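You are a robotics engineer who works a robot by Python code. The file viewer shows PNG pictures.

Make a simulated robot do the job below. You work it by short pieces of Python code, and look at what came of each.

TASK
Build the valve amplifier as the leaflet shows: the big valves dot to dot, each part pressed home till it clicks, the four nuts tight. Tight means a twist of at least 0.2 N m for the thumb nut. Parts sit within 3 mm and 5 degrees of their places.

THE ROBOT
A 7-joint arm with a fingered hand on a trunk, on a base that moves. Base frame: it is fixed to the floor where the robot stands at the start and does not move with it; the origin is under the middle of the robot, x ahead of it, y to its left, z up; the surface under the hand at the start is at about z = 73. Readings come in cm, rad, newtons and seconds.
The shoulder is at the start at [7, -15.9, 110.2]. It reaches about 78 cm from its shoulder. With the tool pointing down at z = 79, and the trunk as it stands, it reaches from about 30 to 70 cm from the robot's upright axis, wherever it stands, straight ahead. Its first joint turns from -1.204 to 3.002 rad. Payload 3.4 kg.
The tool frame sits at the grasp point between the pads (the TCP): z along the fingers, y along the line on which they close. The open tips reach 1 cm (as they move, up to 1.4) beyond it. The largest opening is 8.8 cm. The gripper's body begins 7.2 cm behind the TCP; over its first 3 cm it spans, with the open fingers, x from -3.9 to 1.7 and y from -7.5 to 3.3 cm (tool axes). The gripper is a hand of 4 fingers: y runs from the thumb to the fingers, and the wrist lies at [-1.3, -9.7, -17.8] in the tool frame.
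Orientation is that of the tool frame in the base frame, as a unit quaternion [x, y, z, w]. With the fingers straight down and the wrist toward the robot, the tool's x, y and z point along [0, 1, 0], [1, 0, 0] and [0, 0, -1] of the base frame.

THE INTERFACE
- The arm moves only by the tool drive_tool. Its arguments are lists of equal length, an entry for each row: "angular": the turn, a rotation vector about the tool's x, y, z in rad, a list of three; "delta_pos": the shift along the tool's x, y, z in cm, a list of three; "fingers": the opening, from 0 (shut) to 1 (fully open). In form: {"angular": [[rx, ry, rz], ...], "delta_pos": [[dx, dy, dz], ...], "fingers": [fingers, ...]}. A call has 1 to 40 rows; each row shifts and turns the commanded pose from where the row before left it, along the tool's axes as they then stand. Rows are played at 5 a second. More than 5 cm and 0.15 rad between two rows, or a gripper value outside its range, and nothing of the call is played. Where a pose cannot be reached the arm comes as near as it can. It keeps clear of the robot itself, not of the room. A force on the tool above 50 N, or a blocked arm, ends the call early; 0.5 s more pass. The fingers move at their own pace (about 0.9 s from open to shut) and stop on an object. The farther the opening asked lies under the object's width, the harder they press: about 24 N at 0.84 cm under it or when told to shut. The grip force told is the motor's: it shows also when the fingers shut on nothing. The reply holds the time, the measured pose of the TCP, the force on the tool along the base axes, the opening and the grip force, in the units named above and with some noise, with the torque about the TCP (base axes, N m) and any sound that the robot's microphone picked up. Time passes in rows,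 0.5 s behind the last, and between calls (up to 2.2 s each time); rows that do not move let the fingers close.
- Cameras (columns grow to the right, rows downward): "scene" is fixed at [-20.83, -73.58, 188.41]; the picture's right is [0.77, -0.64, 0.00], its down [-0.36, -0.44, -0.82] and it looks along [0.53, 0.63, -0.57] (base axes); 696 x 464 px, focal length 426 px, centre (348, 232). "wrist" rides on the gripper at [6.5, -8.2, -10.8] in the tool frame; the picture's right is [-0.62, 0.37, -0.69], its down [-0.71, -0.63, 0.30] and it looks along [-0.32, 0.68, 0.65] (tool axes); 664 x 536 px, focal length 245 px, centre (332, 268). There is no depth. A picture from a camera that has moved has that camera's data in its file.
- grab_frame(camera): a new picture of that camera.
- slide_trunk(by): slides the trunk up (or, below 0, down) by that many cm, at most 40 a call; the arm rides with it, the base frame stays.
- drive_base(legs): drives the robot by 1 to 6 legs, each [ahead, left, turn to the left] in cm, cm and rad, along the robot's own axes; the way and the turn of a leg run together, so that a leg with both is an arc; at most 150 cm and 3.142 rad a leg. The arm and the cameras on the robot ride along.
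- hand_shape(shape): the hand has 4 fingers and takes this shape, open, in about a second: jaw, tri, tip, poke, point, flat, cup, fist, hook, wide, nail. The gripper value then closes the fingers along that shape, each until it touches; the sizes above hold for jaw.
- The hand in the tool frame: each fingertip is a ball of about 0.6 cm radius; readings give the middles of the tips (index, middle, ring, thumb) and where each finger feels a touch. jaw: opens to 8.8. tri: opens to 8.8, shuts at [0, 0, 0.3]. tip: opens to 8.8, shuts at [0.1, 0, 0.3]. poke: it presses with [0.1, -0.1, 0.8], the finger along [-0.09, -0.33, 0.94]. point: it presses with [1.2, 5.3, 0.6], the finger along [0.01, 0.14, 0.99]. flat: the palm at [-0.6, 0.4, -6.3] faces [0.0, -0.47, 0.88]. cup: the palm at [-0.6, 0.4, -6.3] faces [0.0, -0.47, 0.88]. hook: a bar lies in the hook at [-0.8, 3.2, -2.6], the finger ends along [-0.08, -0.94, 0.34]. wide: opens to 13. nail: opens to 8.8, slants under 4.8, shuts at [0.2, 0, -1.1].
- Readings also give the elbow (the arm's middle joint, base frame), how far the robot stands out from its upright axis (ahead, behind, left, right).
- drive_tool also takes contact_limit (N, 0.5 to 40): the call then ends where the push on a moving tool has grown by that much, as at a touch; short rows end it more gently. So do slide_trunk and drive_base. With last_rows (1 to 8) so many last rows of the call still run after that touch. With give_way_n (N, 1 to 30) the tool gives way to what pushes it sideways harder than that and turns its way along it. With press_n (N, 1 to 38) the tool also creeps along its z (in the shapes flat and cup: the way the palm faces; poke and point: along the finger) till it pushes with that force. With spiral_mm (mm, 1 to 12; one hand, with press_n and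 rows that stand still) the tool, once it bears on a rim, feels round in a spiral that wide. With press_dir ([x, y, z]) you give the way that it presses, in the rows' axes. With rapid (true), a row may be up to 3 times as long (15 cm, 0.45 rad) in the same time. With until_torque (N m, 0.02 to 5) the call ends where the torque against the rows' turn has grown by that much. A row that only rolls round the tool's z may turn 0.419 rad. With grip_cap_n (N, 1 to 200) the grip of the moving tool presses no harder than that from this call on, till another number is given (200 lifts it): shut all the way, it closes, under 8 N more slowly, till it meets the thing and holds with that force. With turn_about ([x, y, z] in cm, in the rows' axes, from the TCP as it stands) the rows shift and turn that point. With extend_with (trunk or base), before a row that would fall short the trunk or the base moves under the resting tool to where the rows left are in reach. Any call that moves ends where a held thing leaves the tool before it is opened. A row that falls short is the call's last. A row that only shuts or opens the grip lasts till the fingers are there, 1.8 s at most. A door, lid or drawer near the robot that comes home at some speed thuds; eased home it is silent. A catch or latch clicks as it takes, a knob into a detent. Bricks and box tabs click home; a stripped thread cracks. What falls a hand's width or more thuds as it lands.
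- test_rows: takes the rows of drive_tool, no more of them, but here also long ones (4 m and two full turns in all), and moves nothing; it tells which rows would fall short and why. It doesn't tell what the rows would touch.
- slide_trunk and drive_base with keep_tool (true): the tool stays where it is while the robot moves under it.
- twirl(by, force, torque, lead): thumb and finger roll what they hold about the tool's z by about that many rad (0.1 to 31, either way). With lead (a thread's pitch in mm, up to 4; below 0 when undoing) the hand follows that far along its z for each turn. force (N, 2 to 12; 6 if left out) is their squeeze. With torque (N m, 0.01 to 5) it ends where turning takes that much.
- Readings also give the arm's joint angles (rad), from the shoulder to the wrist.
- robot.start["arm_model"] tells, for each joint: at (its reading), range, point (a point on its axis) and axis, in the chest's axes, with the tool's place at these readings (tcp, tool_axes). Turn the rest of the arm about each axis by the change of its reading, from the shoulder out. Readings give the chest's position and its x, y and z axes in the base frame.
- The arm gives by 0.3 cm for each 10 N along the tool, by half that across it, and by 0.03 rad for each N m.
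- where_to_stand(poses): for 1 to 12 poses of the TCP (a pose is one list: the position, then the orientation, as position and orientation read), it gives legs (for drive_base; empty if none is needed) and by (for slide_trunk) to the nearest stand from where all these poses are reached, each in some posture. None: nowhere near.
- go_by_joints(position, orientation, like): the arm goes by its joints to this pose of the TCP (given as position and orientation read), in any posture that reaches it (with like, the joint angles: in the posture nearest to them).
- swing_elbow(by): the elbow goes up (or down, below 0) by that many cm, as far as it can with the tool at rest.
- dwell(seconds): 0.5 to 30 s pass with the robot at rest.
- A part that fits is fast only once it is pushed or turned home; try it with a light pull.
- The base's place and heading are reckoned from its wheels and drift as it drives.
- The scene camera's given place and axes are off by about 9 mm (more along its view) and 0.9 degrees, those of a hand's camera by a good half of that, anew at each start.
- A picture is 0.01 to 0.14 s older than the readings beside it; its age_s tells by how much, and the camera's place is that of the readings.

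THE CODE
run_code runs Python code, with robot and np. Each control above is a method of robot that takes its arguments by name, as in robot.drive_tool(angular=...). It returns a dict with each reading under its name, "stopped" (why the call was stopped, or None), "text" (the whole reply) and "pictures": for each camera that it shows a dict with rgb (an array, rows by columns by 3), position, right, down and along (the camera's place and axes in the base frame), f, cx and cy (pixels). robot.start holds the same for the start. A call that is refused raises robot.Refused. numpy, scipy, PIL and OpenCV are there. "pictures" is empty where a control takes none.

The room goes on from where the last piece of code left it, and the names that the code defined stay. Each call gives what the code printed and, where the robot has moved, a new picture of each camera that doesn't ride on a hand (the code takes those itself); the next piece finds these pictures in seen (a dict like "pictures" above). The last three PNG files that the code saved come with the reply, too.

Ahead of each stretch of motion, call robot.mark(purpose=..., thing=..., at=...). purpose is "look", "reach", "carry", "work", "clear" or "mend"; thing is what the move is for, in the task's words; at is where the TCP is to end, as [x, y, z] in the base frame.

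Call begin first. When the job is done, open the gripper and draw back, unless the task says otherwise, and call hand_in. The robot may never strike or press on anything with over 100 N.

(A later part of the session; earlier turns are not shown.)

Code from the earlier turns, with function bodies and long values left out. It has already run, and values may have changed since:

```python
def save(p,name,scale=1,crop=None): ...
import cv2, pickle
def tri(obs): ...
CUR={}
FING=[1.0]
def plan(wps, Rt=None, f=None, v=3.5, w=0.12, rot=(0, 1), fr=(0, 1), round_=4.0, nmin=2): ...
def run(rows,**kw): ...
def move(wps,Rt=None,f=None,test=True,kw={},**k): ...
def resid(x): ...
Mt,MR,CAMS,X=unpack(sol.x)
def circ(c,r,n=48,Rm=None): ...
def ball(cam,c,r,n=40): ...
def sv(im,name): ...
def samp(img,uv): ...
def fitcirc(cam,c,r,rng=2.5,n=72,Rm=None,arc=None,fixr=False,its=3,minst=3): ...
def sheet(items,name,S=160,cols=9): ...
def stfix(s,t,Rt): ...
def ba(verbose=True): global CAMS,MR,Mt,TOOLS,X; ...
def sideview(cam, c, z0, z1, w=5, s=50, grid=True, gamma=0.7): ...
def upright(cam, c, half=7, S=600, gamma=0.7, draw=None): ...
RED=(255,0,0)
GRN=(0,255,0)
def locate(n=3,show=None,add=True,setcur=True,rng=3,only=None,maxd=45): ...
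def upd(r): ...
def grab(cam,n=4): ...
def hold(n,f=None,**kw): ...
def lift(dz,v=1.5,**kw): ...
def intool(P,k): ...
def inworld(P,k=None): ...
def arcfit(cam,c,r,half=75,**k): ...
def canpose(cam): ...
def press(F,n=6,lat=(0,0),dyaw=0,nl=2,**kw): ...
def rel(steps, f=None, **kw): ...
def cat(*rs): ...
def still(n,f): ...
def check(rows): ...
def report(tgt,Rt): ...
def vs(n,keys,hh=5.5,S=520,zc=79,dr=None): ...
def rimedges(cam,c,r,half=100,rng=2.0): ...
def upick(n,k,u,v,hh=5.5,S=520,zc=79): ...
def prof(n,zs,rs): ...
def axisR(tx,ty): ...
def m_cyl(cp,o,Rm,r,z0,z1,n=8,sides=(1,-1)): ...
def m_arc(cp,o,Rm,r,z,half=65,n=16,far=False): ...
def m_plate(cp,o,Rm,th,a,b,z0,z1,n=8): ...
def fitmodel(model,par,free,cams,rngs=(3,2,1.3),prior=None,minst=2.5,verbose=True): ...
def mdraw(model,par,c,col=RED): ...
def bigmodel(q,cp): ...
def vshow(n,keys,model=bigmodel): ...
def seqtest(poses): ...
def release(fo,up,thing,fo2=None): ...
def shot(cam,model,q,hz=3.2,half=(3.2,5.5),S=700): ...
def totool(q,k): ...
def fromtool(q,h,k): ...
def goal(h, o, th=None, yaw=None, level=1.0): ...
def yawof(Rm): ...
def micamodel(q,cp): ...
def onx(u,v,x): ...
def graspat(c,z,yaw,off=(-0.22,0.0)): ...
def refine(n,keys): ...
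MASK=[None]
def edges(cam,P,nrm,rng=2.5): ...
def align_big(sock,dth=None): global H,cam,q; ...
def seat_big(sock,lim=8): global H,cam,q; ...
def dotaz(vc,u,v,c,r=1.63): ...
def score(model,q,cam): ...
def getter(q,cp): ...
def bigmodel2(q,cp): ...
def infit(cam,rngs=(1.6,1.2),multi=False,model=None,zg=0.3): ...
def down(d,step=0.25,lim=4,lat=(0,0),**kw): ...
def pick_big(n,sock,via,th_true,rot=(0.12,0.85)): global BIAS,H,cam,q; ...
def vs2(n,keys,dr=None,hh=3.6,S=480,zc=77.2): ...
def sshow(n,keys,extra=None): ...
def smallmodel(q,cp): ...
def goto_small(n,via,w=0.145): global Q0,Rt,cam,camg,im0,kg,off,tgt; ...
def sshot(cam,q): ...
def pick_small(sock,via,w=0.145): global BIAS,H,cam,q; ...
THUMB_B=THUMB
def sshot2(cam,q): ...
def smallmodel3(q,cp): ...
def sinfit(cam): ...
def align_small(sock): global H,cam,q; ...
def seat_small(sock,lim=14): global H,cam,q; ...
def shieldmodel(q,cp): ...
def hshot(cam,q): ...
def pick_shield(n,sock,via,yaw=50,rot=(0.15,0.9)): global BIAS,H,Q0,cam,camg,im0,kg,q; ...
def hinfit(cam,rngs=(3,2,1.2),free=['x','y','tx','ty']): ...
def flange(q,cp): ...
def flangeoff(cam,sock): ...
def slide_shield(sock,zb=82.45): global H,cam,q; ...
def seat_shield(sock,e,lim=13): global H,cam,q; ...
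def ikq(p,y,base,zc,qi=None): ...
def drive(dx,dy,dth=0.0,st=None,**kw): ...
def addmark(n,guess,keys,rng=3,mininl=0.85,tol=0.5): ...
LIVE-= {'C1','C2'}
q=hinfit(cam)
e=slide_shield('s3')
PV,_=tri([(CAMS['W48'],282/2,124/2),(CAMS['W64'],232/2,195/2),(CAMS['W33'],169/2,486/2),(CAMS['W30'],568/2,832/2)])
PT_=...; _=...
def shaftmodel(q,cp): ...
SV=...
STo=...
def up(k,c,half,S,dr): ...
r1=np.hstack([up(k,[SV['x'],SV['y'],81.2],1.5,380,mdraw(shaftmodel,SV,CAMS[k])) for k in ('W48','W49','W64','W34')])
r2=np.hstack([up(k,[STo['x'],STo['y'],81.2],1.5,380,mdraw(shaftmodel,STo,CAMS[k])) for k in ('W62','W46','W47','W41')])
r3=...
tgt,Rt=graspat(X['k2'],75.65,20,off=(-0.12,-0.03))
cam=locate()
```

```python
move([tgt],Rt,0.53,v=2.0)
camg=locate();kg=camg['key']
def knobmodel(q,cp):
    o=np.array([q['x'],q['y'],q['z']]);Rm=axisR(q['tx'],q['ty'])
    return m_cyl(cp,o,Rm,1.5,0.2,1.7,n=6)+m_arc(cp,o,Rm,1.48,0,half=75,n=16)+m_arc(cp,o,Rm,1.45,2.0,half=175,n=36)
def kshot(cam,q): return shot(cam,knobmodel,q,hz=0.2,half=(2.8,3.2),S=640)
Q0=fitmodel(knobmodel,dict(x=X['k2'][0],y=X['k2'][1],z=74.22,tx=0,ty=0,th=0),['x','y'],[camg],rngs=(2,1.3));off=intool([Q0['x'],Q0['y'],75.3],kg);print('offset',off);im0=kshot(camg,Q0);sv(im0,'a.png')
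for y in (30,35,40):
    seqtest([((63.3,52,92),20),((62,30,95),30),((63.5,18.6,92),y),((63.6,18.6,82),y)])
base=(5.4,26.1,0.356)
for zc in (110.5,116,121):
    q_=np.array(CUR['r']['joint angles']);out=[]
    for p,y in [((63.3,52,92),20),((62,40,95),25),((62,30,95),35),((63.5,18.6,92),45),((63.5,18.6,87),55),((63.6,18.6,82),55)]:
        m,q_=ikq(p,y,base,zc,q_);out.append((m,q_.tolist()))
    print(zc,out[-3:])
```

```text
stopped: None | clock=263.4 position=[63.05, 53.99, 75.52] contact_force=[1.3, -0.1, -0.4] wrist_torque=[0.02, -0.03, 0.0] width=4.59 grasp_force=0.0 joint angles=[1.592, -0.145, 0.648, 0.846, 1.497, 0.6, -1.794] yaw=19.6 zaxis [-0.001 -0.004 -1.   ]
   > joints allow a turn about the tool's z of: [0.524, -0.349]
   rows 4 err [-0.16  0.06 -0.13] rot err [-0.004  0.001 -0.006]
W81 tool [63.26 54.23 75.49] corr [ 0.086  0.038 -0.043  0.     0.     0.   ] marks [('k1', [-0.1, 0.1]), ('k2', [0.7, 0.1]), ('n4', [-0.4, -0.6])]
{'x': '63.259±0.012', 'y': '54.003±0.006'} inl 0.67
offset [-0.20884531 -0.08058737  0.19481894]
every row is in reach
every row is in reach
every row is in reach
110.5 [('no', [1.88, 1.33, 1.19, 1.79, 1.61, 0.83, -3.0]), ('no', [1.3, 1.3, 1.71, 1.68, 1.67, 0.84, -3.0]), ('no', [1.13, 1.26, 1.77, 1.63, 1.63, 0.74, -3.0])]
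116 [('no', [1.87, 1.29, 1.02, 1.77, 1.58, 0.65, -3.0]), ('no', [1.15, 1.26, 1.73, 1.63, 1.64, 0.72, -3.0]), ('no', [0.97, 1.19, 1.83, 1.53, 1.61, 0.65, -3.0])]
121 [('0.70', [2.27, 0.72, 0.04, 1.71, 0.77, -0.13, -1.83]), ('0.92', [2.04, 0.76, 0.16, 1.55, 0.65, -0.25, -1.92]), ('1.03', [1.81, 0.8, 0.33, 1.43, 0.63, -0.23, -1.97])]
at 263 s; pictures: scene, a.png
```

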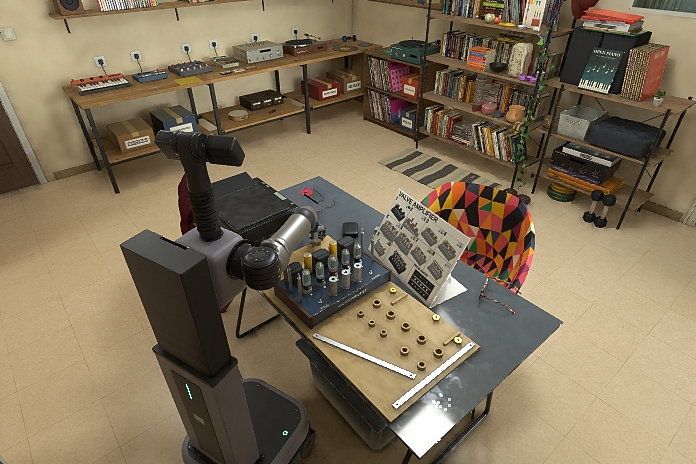

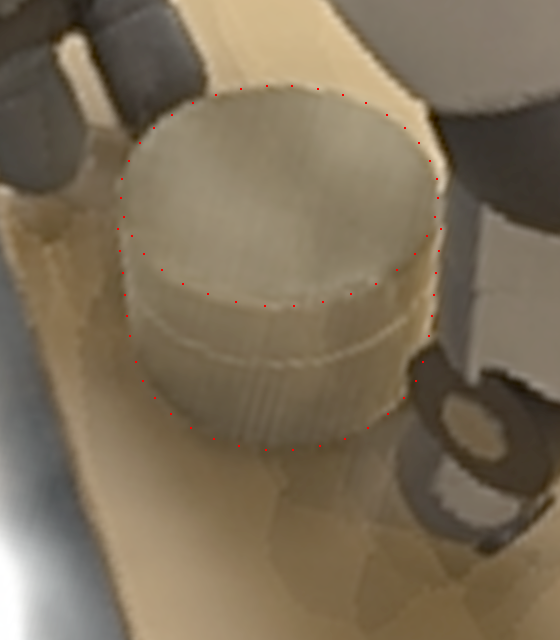

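```python
H=totool(Q0,kg);hold(2,0.0,grip_cap_n=18);LIVE.discard('k2')
SHV=np.array([SV['x'],SV['y'],81.93]);SHT=np.array([STo['x'],STo['y'],81.93])
tgt,Rt=goal(H,SHV+[0,0,2.8],yaw=39)
robot.mark(purpose='carry',thing='knob',at=(tgt-[0,0,4]).tolist())
p=CUR['p'].copy()
a=plan([p+[0,0,8],(62,44,95),(62.3,21,95.5),tgt+[0,0,4.5],tgt],Rt,v=4,w=0.145,rot=(0.2,0.8),round_=3.5);check(a);run(a);report(tgt,Rt)
cam=locate();save(cam,'w.png',2)
def kinfit(cam,rngs=(2.5,1.6,1.2)):
    k=cam['key'];MASK[0]=THUMB_B
    try: q=fitmodel(knobmodel,fromtool(Q0,H,k),['x','y','tx','ty'],[cam],rngs=rngs,prior=dict(tx=0.03,ty=0.03,x=.2,y=.2))
    finally: MASK[0]=None
    h=totool(q,k);print('base in tool',np.round(h[0],2),'was',np.round(H[0],2),'z',q['z']);return q
def shaftoff(cam,S):
    f=fitmodel(shaftmodel,dict(x=S[0],y=S[1],z=81.89,r=0.29),['x','y'],[cam],rngs=(1.6,1.2),prior=dict(x=.05,y=.05),verbose=False);print('shaft seen off by',np.round([f['x']-S[0],f['y']-S[1]],3));return f
q=kinfit(cam);f=shaftoff(cam,SHV)
im=upright(cam,SHV+[0,0,2],(2.8,3.2),640,gamma=0.7,draw=mdraw(knobmodel,q,cam)+mdraw(shaftmodel,f,cam,GRN))[0];sv(np.hstack([im0,im]),'a.png')
```

```text
stopped: None | clock=265.3 position=[63.08, 53.96, 75.53] contact_force=[-0.3, -0.1, 0.5] wrist_torque=[0.02, 0.02, 0.03] width=2.06 grasp_force=18.0 joint angles=[1.593, -0.143, 0.646, 0.848, 1.497, 0.599, -1.792] yaw=19.6 zaxis [-0.001 -0.004 -1.   ]
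   > mean force: [0.16, 0.0, 0.07]
   > touch: [[0.45, 1.27, 0.26], [-0.83, 1.48, 0.32], -, [0.12, -1.33, 0.2]]
   > joints allow a turn about the tool's z of: [0.524, -0.349]
stopped: None | clock=269.9 position=[63.76, 18.89, 85.84] contact_force=[0.6, 0.0, -0.9] wrist_torque=[0.01, -0.05, 0.0] width=1.98 grasp_force=17.6 joint angles=[2.279, 1.096, 0.44, 1.791, 1.587, 0.415, -2.845] yaw=39.1 zaxis [ 0.004 -0.002 -1.   ]
   > touch: [[0.44, 1.2, 0.16], [-0.85, 1.42, 0.24], -, [-0.13, -1.33, 0.2]]
   > joints allow a turn about the tool's z of: [0.0, 0.0]
   err [ 0.27  0.31 -0.16] rot err [ 0.001 -0.004  0.001]
W82 tool [63.83 19.02 85.89] corr [ 0.022 -0.056  0.006  0.     0.    -0.   ] marks [('d4', [-0.1, -0.1]), ('d5', [0.4, 0.3]), ('n1', [-0.3, -0.0])]
{'x': '64.210±0.012', 'y': '18.789±0.016', 'tx': '0.009±0.008', 'ty': '0.026±0.012'} inl 0.53
base in tool [-0.42  0.14  1.28] was [-0.21 -0.08  1.27] z 84.61927113902668
shaft seen off by [-0.041 -0.007]
at 270 s; pictures: scene, w.png, a.png
```

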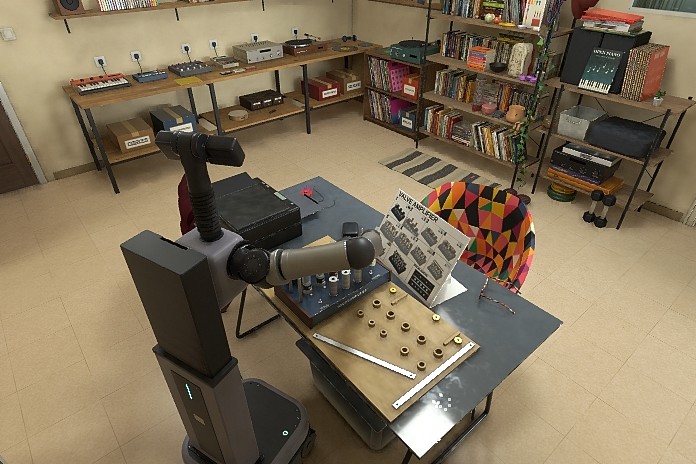

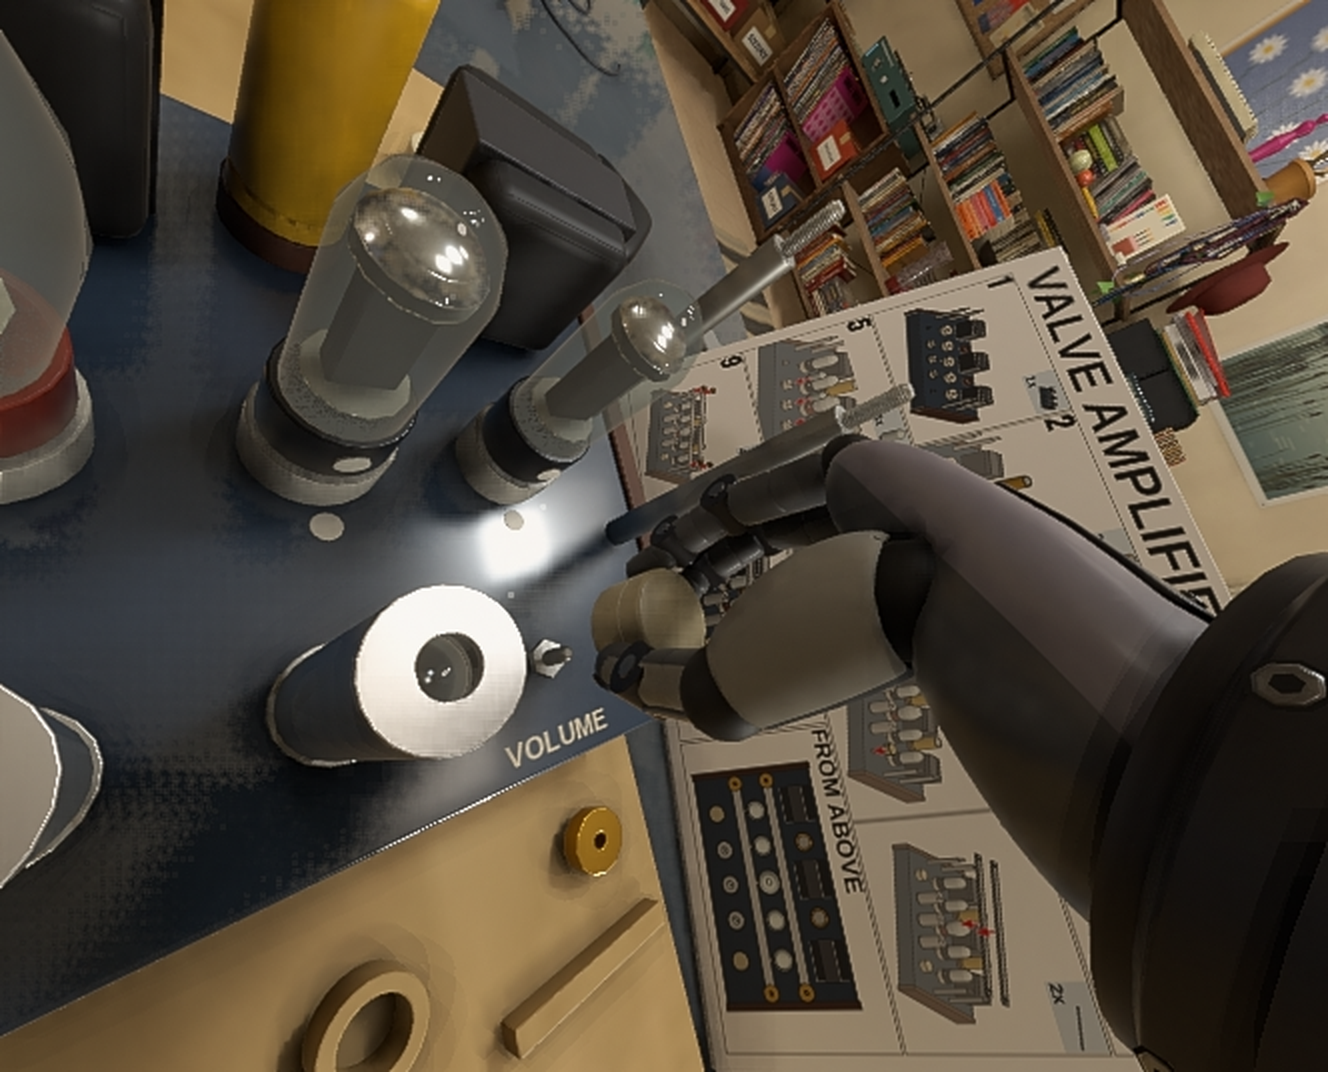

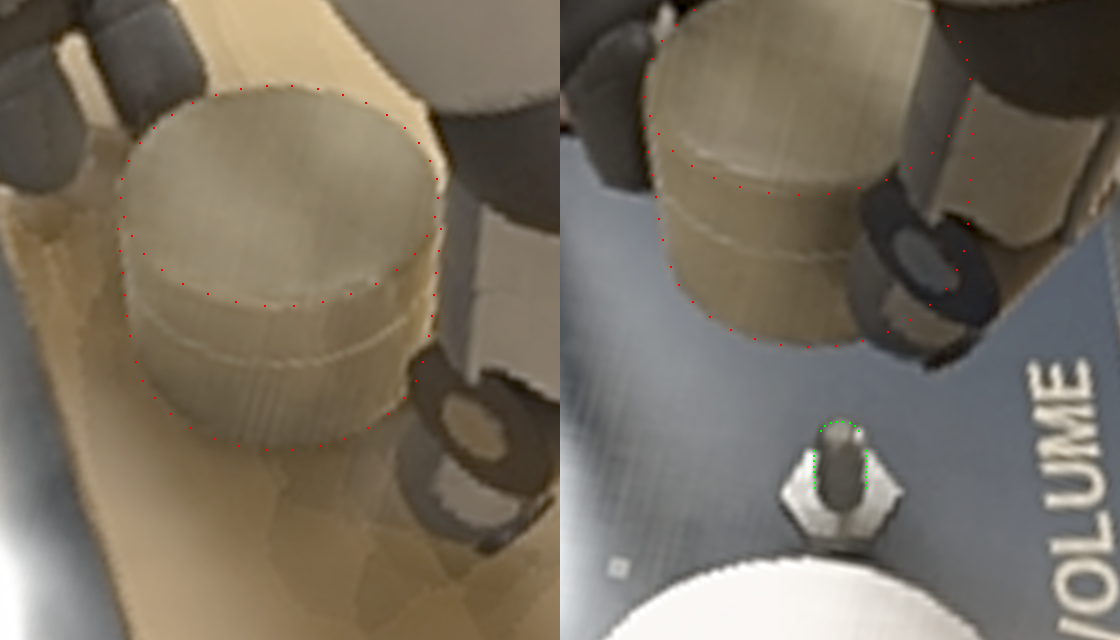

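```python
H=totool(q,cam['key']);tgt,Rt=goal(H,SHV+[-0.02,0,0.45],yaw=38,level=0.6)
move([tgt+[0,0,1.2],tgt],Rt,v=1.0,nmin=4,round_=0.5)
cam=locate();q=kinfit(cam,rngs=(1.6,1.2));print('shaft',SHV)
sv(upright(cam,SHV+[0,0,1],(2.8,3.2),640,gamma=0.7,draw=mdraw(knobmodel,q,cam))[0],'a.png');save(cam,'w.png',2)
```

```text
stopped: None | clock=271.2 position=[63.03, 18.43, 83.63] contact_force=[0.4, -0.3, -1.1] wrist_torque=[0.02, 0.02, 0.03] width=1.87 grasp_force=17.9 joint angles=[2.25, 1.108, 0.405, 1.812, 1.471, 0.353, -2.733] yaw=38.0 zaxis [ 0.005  0.015 -1.   ]
   > touch: [[0.5, 1.26, 0.16], [-0.83, 1.35, 0.21], -, [-0.12, -1.36, 0.2]]
   > joints allow a turn about the tool's z of: [0.0, 0.0]
   rows 4 err [-0.13 -0.16 -0.03] rot err [0.    0.003 0.001]
W83 tool [63.04 18.58 83.67] corr [ 0.003 -0.046  0.035 -0.     0.    -0.   ] marks [('d4', [0.0, -0.2]), ('d5', [0.1, 0.1]), ('n1', [0.1, 0.4])]
{'x': '63.383±0.029', 'y': '18.346±0.019', 'tx': '0.044±0.011', 'ty': '-0.013±0.013'} inl 0.44
base in tool [-0.4   0.11  1.28] was [-0.42  0.14  1.28] z 82.39548593657123
shaft [63.63349138 18.55174881 81.93      ]
at 271 s; pictures: scene, a.png, w.png
```

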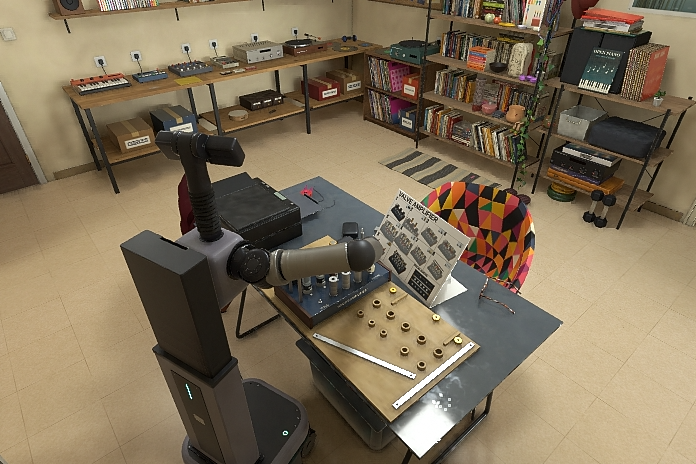

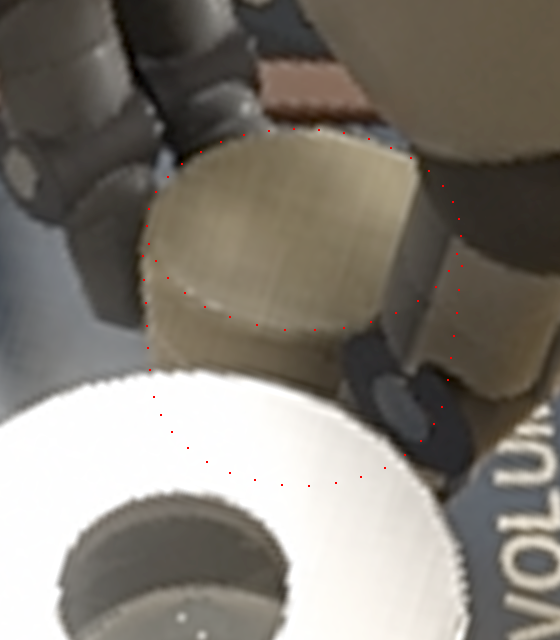

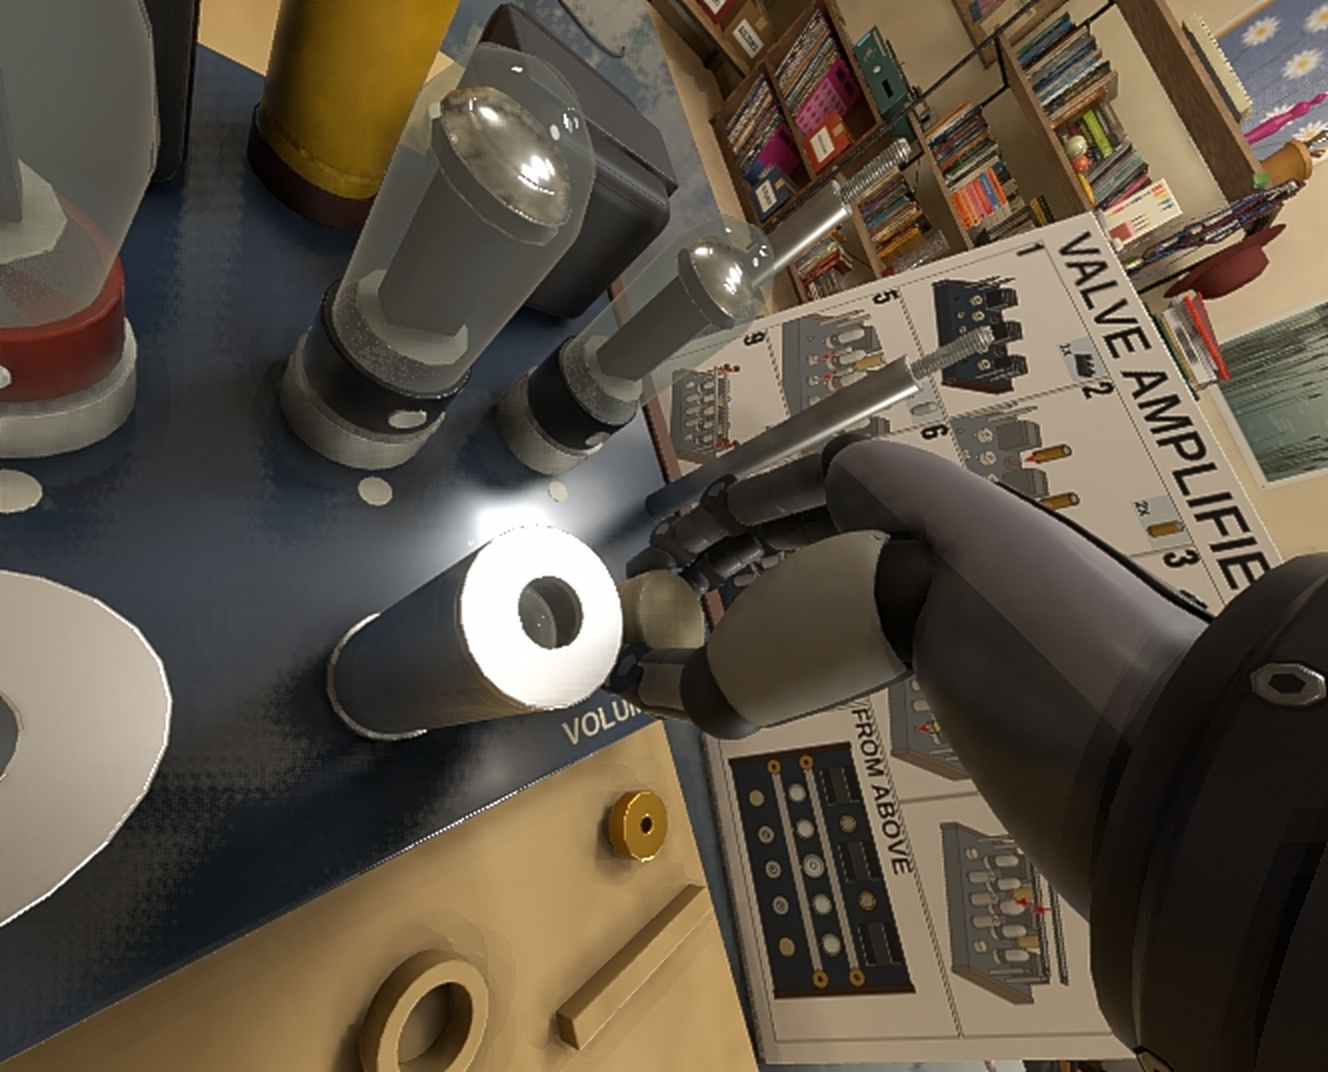

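```python
import inspect
print(CUR['p'],yawof(CUR['R']),FING,H,SHV,SHT)
```

```text
[63.03908253 18.57595394 83.67281265] 38.00124664573595 [0.0] (array([-0.41541966,  0.14372708,  1.27582469]), array([[-0.33781884,  0.94113588,  0.01190291],
       [ 0.94099285,  0.33744112,  0.02580605],
       [ 0.02027047,  0.01991832, -0.9995961 ]])) [63.63349138 18.55174881 81.93      ] [39.23972499 18.03309051 81.93      ]
at 271 s; pictures: none, as the robot has not moved
```

```python
import dis
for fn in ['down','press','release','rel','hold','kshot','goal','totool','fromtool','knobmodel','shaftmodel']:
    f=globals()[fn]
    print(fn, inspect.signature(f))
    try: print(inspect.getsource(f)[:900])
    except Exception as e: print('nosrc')
cam=locate(add=False)
kb=CUR['p']+CUR['R']@H[0];print(kb,SHV-kb)
im,vc=upright(cam,SHV+[0,0,0.5],half=3.5,S=800,draw=[(circ(kb,1.5,40),(255,0,0)),(circ(SHV,0.3,16),(0,255,0))])
sv(im,'a.png');save(cam,'b.png',1.5)
```

```text
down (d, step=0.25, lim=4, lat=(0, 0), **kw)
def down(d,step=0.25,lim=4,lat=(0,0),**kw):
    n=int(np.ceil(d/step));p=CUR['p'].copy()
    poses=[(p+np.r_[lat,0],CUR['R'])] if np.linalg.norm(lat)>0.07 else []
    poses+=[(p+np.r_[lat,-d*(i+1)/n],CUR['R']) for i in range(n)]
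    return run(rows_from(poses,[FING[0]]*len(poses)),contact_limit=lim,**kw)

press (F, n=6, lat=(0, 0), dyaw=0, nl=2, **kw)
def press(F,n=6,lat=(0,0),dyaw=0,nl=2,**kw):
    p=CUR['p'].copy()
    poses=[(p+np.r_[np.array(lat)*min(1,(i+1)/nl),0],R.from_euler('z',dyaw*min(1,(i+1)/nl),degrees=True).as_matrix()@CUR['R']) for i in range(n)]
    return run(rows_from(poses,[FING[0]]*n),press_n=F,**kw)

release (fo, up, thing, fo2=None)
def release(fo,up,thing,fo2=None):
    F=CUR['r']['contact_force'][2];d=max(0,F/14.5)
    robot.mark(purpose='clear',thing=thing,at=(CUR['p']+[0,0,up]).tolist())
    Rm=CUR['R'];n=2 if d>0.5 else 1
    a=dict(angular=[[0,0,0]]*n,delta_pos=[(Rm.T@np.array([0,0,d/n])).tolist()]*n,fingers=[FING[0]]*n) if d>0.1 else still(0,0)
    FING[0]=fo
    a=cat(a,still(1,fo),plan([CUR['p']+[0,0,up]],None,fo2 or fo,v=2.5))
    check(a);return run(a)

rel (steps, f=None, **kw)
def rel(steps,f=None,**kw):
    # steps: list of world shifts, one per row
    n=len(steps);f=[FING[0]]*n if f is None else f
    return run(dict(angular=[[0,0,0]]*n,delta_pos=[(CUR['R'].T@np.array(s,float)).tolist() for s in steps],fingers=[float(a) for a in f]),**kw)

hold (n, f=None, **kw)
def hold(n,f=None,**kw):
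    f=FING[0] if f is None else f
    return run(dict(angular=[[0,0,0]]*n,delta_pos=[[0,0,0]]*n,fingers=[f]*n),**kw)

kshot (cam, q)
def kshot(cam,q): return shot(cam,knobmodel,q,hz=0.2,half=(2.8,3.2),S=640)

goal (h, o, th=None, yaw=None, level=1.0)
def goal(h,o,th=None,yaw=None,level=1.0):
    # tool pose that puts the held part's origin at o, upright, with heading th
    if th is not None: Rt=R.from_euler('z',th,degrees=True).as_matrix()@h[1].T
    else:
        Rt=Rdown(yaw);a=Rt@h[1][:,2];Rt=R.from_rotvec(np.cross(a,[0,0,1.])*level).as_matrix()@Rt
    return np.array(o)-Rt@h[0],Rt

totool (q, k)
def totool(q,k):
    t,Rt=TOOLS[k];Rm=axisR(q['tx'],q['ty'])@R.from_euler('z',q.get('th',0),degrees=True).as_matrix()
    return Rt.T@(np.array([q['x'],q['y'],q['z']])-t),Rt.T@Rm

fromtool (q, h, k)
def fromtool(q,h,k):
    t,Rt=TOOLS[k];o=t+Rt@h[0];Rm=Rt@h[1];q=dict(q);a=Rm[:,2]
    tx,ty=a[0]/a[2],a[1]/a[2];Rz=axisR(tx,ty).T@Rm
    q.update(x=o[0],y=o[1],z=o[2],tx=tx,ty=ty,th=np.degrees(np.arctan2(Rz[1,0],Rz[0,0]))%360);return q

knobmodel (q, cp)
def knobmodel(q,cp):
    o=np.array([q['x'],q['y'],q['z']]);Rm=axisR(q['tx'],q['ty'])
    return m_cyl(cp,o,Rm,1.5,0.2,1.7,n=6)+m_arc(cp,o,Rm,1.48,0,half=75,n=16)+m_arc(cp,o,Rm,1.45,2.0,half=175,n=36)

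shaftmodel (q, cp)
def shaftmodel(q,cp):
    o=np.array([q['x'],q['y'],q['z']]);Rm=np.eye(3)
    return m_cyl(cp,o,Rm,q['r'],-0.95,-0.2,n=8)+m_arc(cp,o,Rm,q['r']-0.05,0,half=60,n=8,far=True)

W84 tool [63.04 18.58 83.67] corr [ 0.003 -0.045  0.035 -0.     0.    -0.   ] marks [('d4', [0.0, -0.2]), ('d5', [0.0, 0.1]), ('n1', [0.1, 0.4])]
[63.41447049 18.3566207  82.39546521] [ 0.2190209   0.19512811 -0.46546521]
at 271 s; pictures: a.png, b.png
```

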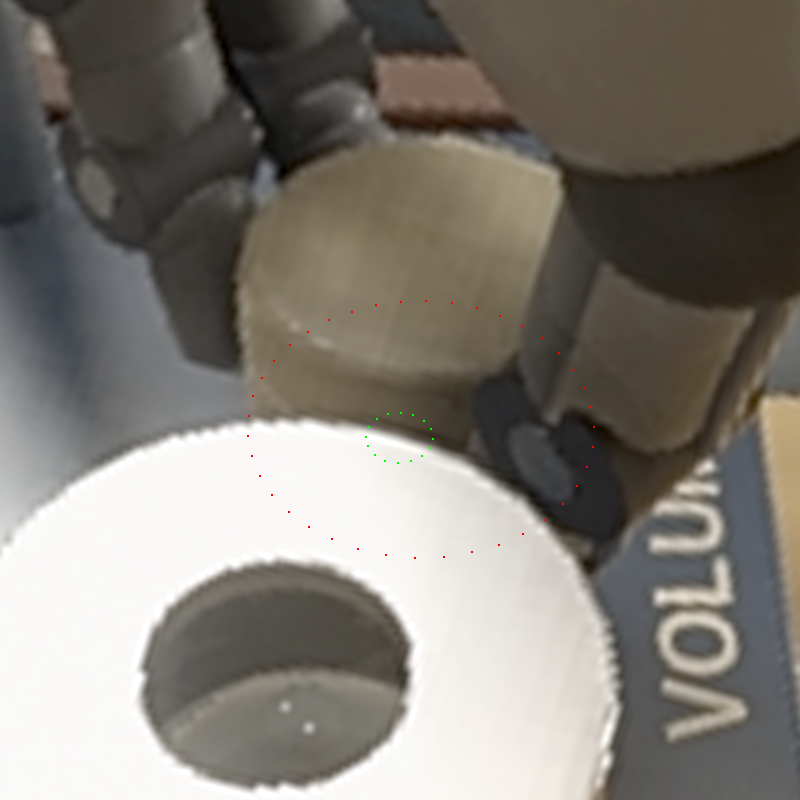

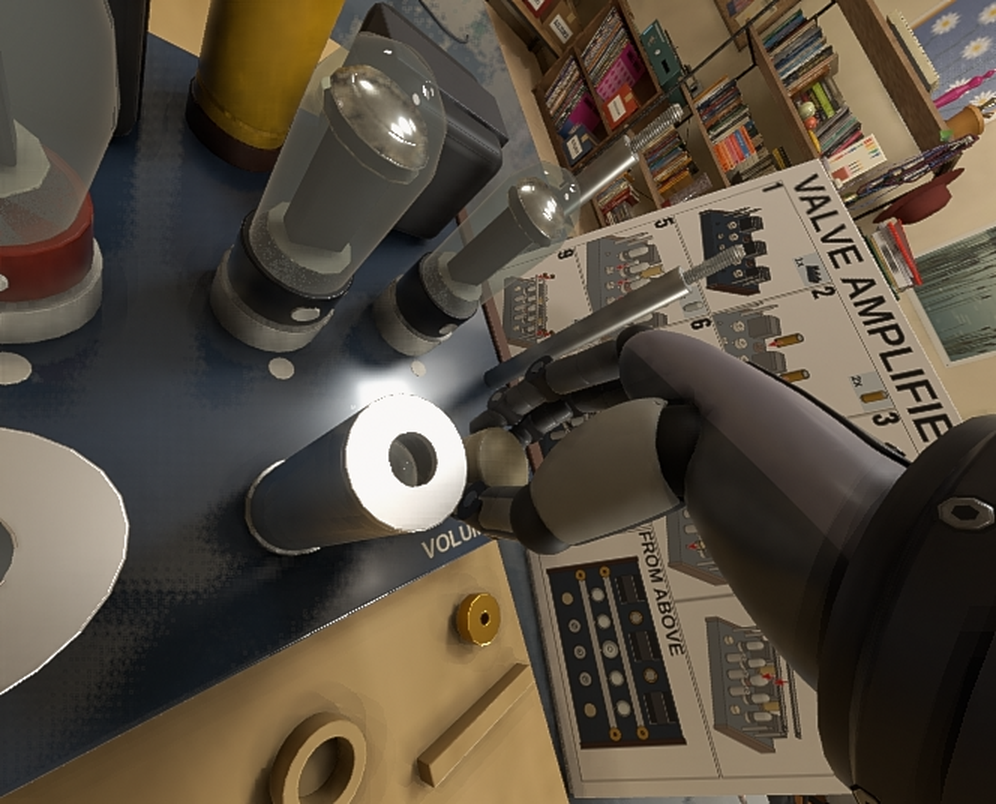

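```python
robot.mark(purpose='work',thing='knob',at=[63.26,18.77,82.0])
r=down(2.2,lim=12,lat=(0.22,0.19))
print(r['text'])
cam=locate(add=False)
print(CUR['p']+CUR['R']@H[0])
im,vc=upright(cam,SHV+[0,0,0.5],half=3.5,S=800)
sv(im,'a.png')
```

```text
stopped: None | clock=273.6 position=[63.43, 18.63, 81.91] contact_force=[0.2, 0.3, 6.1] wrist_torque=[0.04, -0.06, 0.01] width=1.96 grasp_force=18.0 joint angles=[2.168, 1.066, 0.417, 1.768, 1.422, 0.288, -2.674] yaw=38.0 zaxis [ 0.009  0.018 -1.   ]
   > touch: [[0.56, 1.13, 0.26], [-0.83, 1.43, 0.33], -, [-0.04, -1.43, 0.18]]
   > joints allow a turn about the tool's z of: [0.0, 0.0]
   > heard: snap
clock: 273.6
position: [63.43, 18.63, 81.91]
orientation: [0.438, 0.899, 0.01, 0.0]
contact_force: [0.2, 0.3, 6.1]
wrist_torque: [0.04, -0.06, 0.01]
width: 1.96
grasp_force: 18.0
shape: tri
fingertips: [[0.75, 1.39, 0.35], [-0.83, 1.77, 0.31], [-2.11, -0.27, -5.42], [0.02, -1.71, 0.2]]
touch: [[0.56, 1.13, 0.26], [-0.83, 1.43, 0.33], -, [-0.04, -1.43, 0.18]]
joint angles: [2.168, 1.066, 0.417, 1.768, 1.422, 0.288, -2.674]
elbow: [38.15, -4.04, 116.8]
joints allow a turn about the tool's z of: [0.0, 0.0]
trunk travel left (down, up): [-72.8, 11.2]
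robot x, y, heading: [5.57, 26.12, 0.356]
stands out: [57.1, 23.7, 24.8, 47.3]
chest position: [5.32, 25.89, 110.48]
chest axes: [[0.9372, 0.3487, 0.0001], [-0.3487, 0.9372, 0.0012], [0.0004, -0.0012, 1.0]]
heard: snap
W85 tool [63.45 18.79 81.85] corr [-0.039 -0.054 -0.027 -0.     0.    -0.   ] marks [('d4', [-0.0, -0.1]), ('d5', [-0.0, 0.2]), ('n1', [-0.2, 0.2])]
[63.82655824 18.57532756 80.56899518]
at 274 s; pictures: scene, a.png
```

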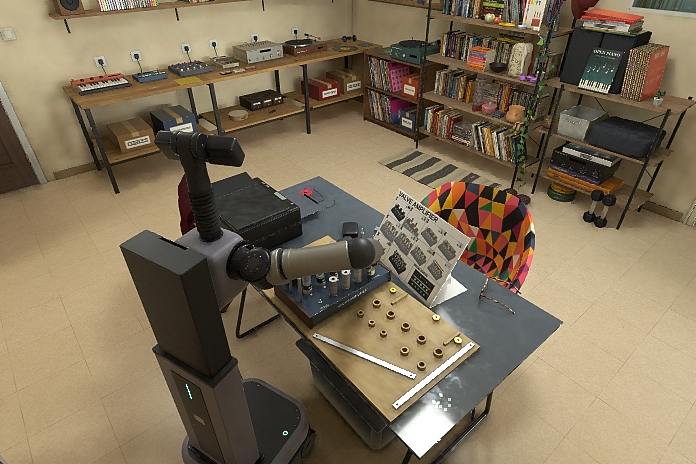

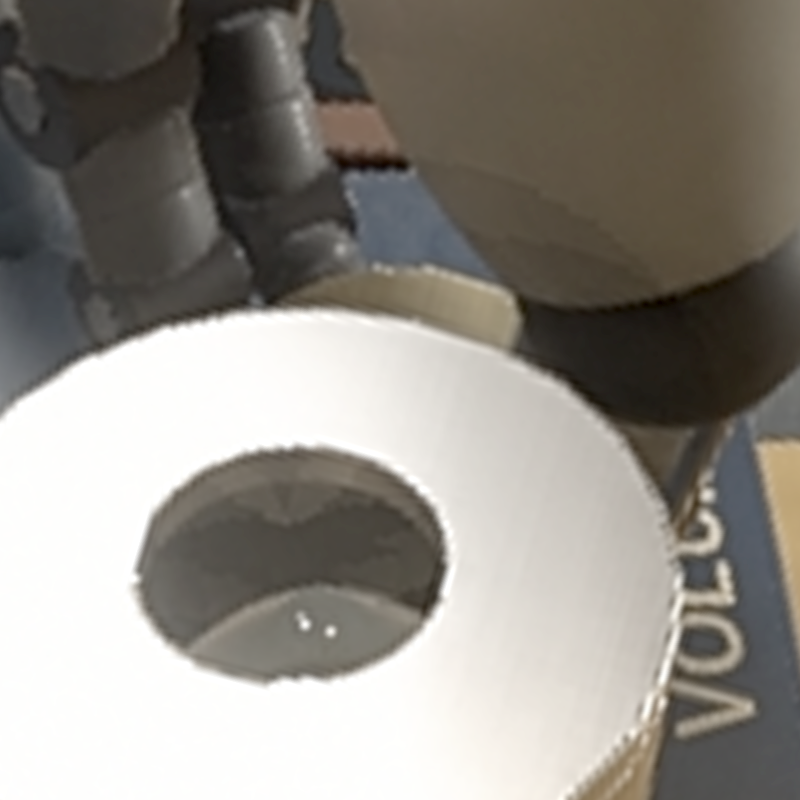

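```python
r=release(0.47,14.5,'knob')
cam=locate(add=True)
im,vc=upright(cam,SHV+[0,0,0.5],half=4.5,S=700,draw=[(circ(SHV+[0,0,0.8],1.5,40),(255,0,0))])
sv(im,'a.png');save(cam,'b.png',1.5)
print(X['k1'],X['n4'])
```

```text
stopped: None | clock=277.1 position=[63.38, 18.51, 96.46] contact_force=[0.9, 0.6, 0.0] wrist_torque=[0.02, -0.02, -0.03] width=4.12 grasp_force=0.1 joint angles=[2.569, 1.175, 0.48, 1.834, 1.751, 0.716, -2.951] yaw=38.0 zaxis [ 0.004  0.013 -1.   ]
   > joints allow a turn about the tool's z of: [6.283, 0.0]
W86 tool [63.48 18.72 96.47] corr [-0.012 -0.03  -0.002  0.     0.    -0.   ] marks [('c2', [0.2, 0.0]), ('d3', [-0.0, -0.0]), ('d4', [-0.1, 0.0]), ('d5', [-0.1, 0.1]), ('k1', [0.1, -0.2]), ('n1', [0.2, -0.3])]
[66.05130096 46.93241171 76.22561926] [68.78965175 41.53078157 75.57302929]
at 277 s; pictures: scene, a.png, b.png
```

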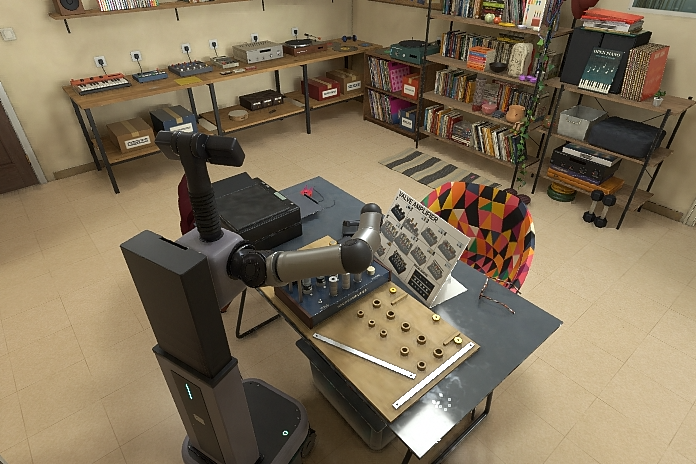

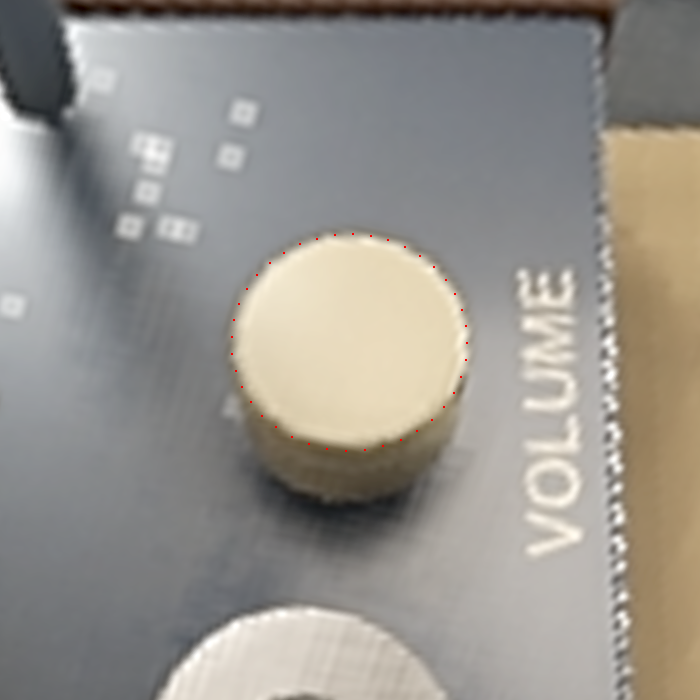

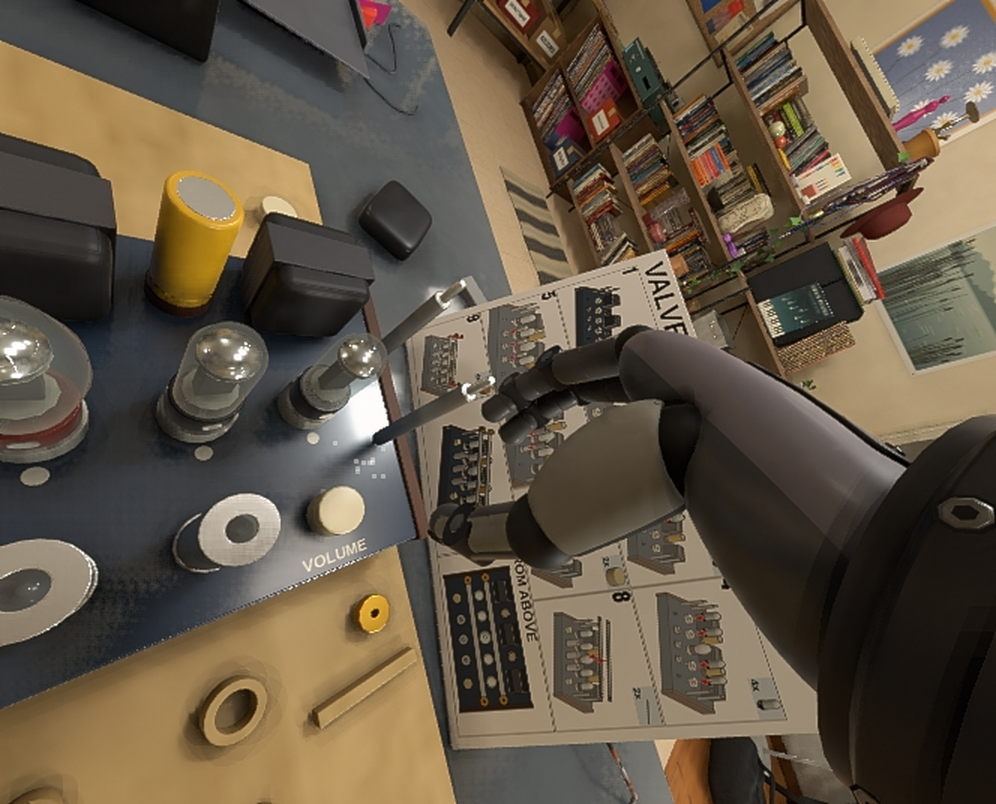

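```python
tgt,Rt=graspat(X['k1'],75.6,15,off=(-0.28,0.05))
robot.mark(purpose='reach',thing='knob',at=tgt.tolist())
hov=tgt+[0,0,3.2]
r=move([(63.2,24,98),(65.0,46.5,98),hov],Rt,0.58,rot=(0,0.6),round_=8)
cam=locate(show='a.png');report(hov,Rt)
save(cam,'b.png',1.5)
```

```text
stopped: None | clock=280.8 position=[65.9, 47.32, 78.9] contact_force=[0.6, -0.3, 0.1] wrist_torque=[0.01, 0.01, -0.03] width=5.01 grasp_force=0.1 joint angles=[1.794, 0.009, 0.546, 1.127, 1.477, 0.548, -1.646] yaw=15.0 zaxis [ 0.003  0.    -1.   ]
   > joints allow a turn about the tool's z of: [0.873, -0.349]
   rows 16 err [0.03 0.31 0.1 ] rot err [ 0.    -0.003 -0.001]
W87 tool [66.05 47.35 78.95] corr [ 0.014 -0.117  0.031 -0.    -0.     0.   ] marks [('k1', [0.5, 0.3])]
   err [0.12 0.16 0.15] rot err [ 0.    -0.002 -0.   ]
at 281 s; pictures: scene, a.png, b.png
```

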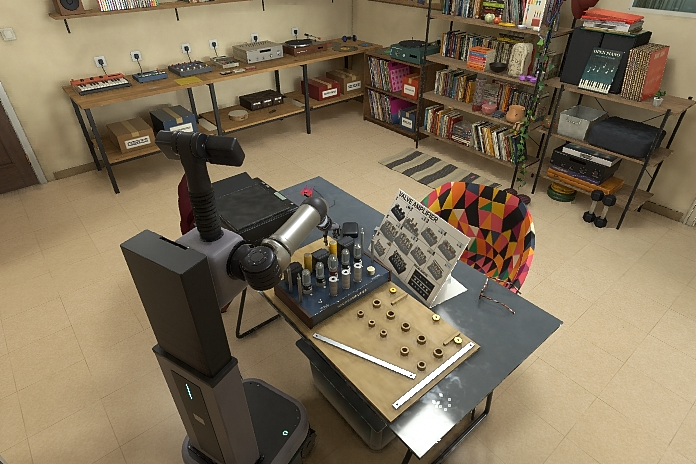

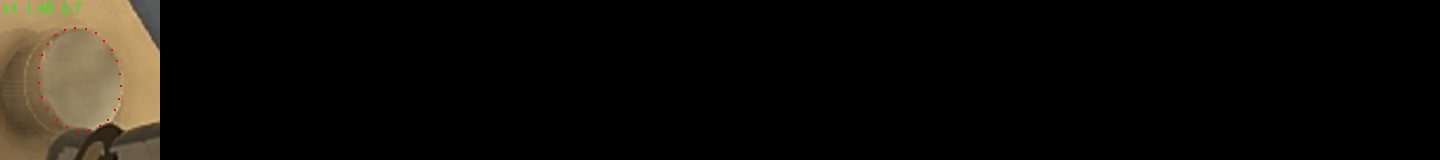

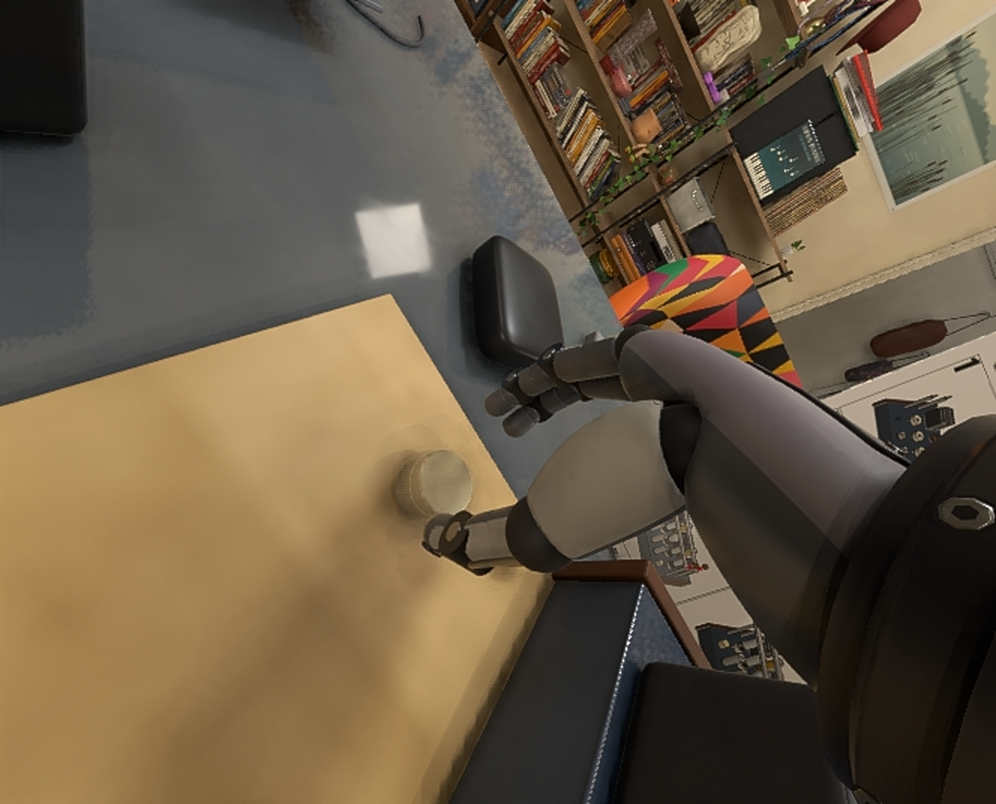

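```python
r=move([tgt],Rt,0.58,v=1.6)
r=hold(1,0.0,grip_cap_n=18)
LIVE.discard('k1')
cam=locate(add=False)
print(r['fingertips'],r['touch'])
Q0=dict(x=X['k1'][0],y=X['k1'][1],z=74.22,tx=0,ty=0)
MASK[0]=THUMB_B
try: q=fitmodel(knobmodel,Q0,['x','y'],[cam],rngs=(4,2.5,1.5))
finally: MASK[0]=None
H=totool(q,cam['key']);print(H[0])
im,vc=upright(cam,X['k1']-[0,0,1],half=3.2,S=640,draw=[(circ(np.r_[q['x'],q['y'],76.22],1.45,40),(255,0,0)),(circ(np.r_[q['x'],q['y'],74.22],1.48,40),(0,255,0))])
sv(im,'a.png')
```

```text
stopped: None | clock=282.0 position=[65.84, 46.95, 75.39] contact_force=[0.0, -0.1, 0.1] wrist_torque=[-0.04, 0.02, 0.04] width=5.01 grasp_force=0.1 joint angles=[1.707, -0.016, 0.517, 1.063, 1.422, 0.515, -1.592] yaw=15.0 zaxis [ 0.003  0.    -1.   ]
   > joints allow a turn about the tool's z of: [0.873, -0.349]
   rows 4 err [-0.03 -0.06 -0.21] rot err [ 0.    -0.003 -0.001]
stopped: None | clock=284.0 position=[65.84, 46.96, 75.38] contact_force=[0.1, 0.1, 0.9] wrist_torque=[0.0, 0.01, -0.03] width=2.03 grasp_force=18.5 joint angles=[1.707, -0.016, 0.517, 1.063, 1.422, 0.515, -1.59] yaw=15.0 zaxis [ 0.003  0.    -1.   ]
   > mean force: [0.19, 0.25, 0.05]
   > touch: [[0.51, 1.13, 0.14], [-0.77, 1.36, 0.38], -, [0.13, -1.37, 0.23]]
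   > joints allow a turn about the tool's z of: [0.873, -0.349]
W88 tool [65.95 47.19 75.41] corr [0. 0. 0. 0. 0. 0.] marks []
[[0.67, 1.31, 0.33], [-0.61, 1.67, 0.23], [-2.15, -0.62, -5.15], [0.12, -1.67, 0.16]] [[0.51, 1.13, 0.14], [-0.77, 1.36, 0.38], None, [0.13, -1.37, 0.23]]
{'x': '66.041±0.011', 'y': '46.866±0.007'} inl 0.42
[-0.34028978 -0.00005704  1.19009676]
at 284 s; pictures: scene, a.png
```

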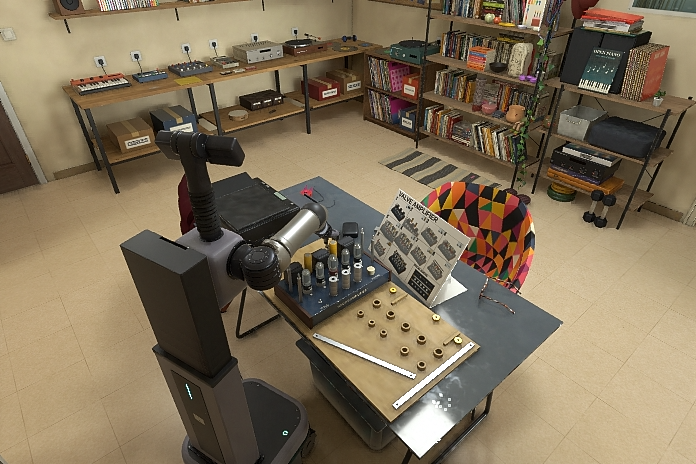

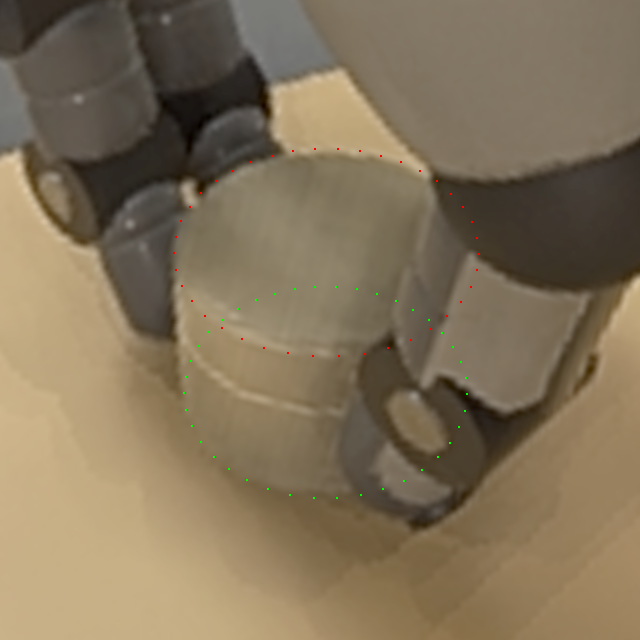

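```python
sc=grab('scene',4)
s0=robot.start['pictures']['scene']
a=np.asarray(s0['rgb'])[250:464,100:420];b=np.asarray(sc['rgb'])[250:464,100:420]
im=np.vstack([cv2.resize(np.clip(x,0,255).astype(np.uint8),None,fx=3,fy=3,interpolation=cv2.INTER_CUBIC) for x in (a,b)])
im=(255*(im/255.)**0.7).astype(np.uint8)
sv(im,'a.png')
```

```text
at 284 s; pictures: a.png
```

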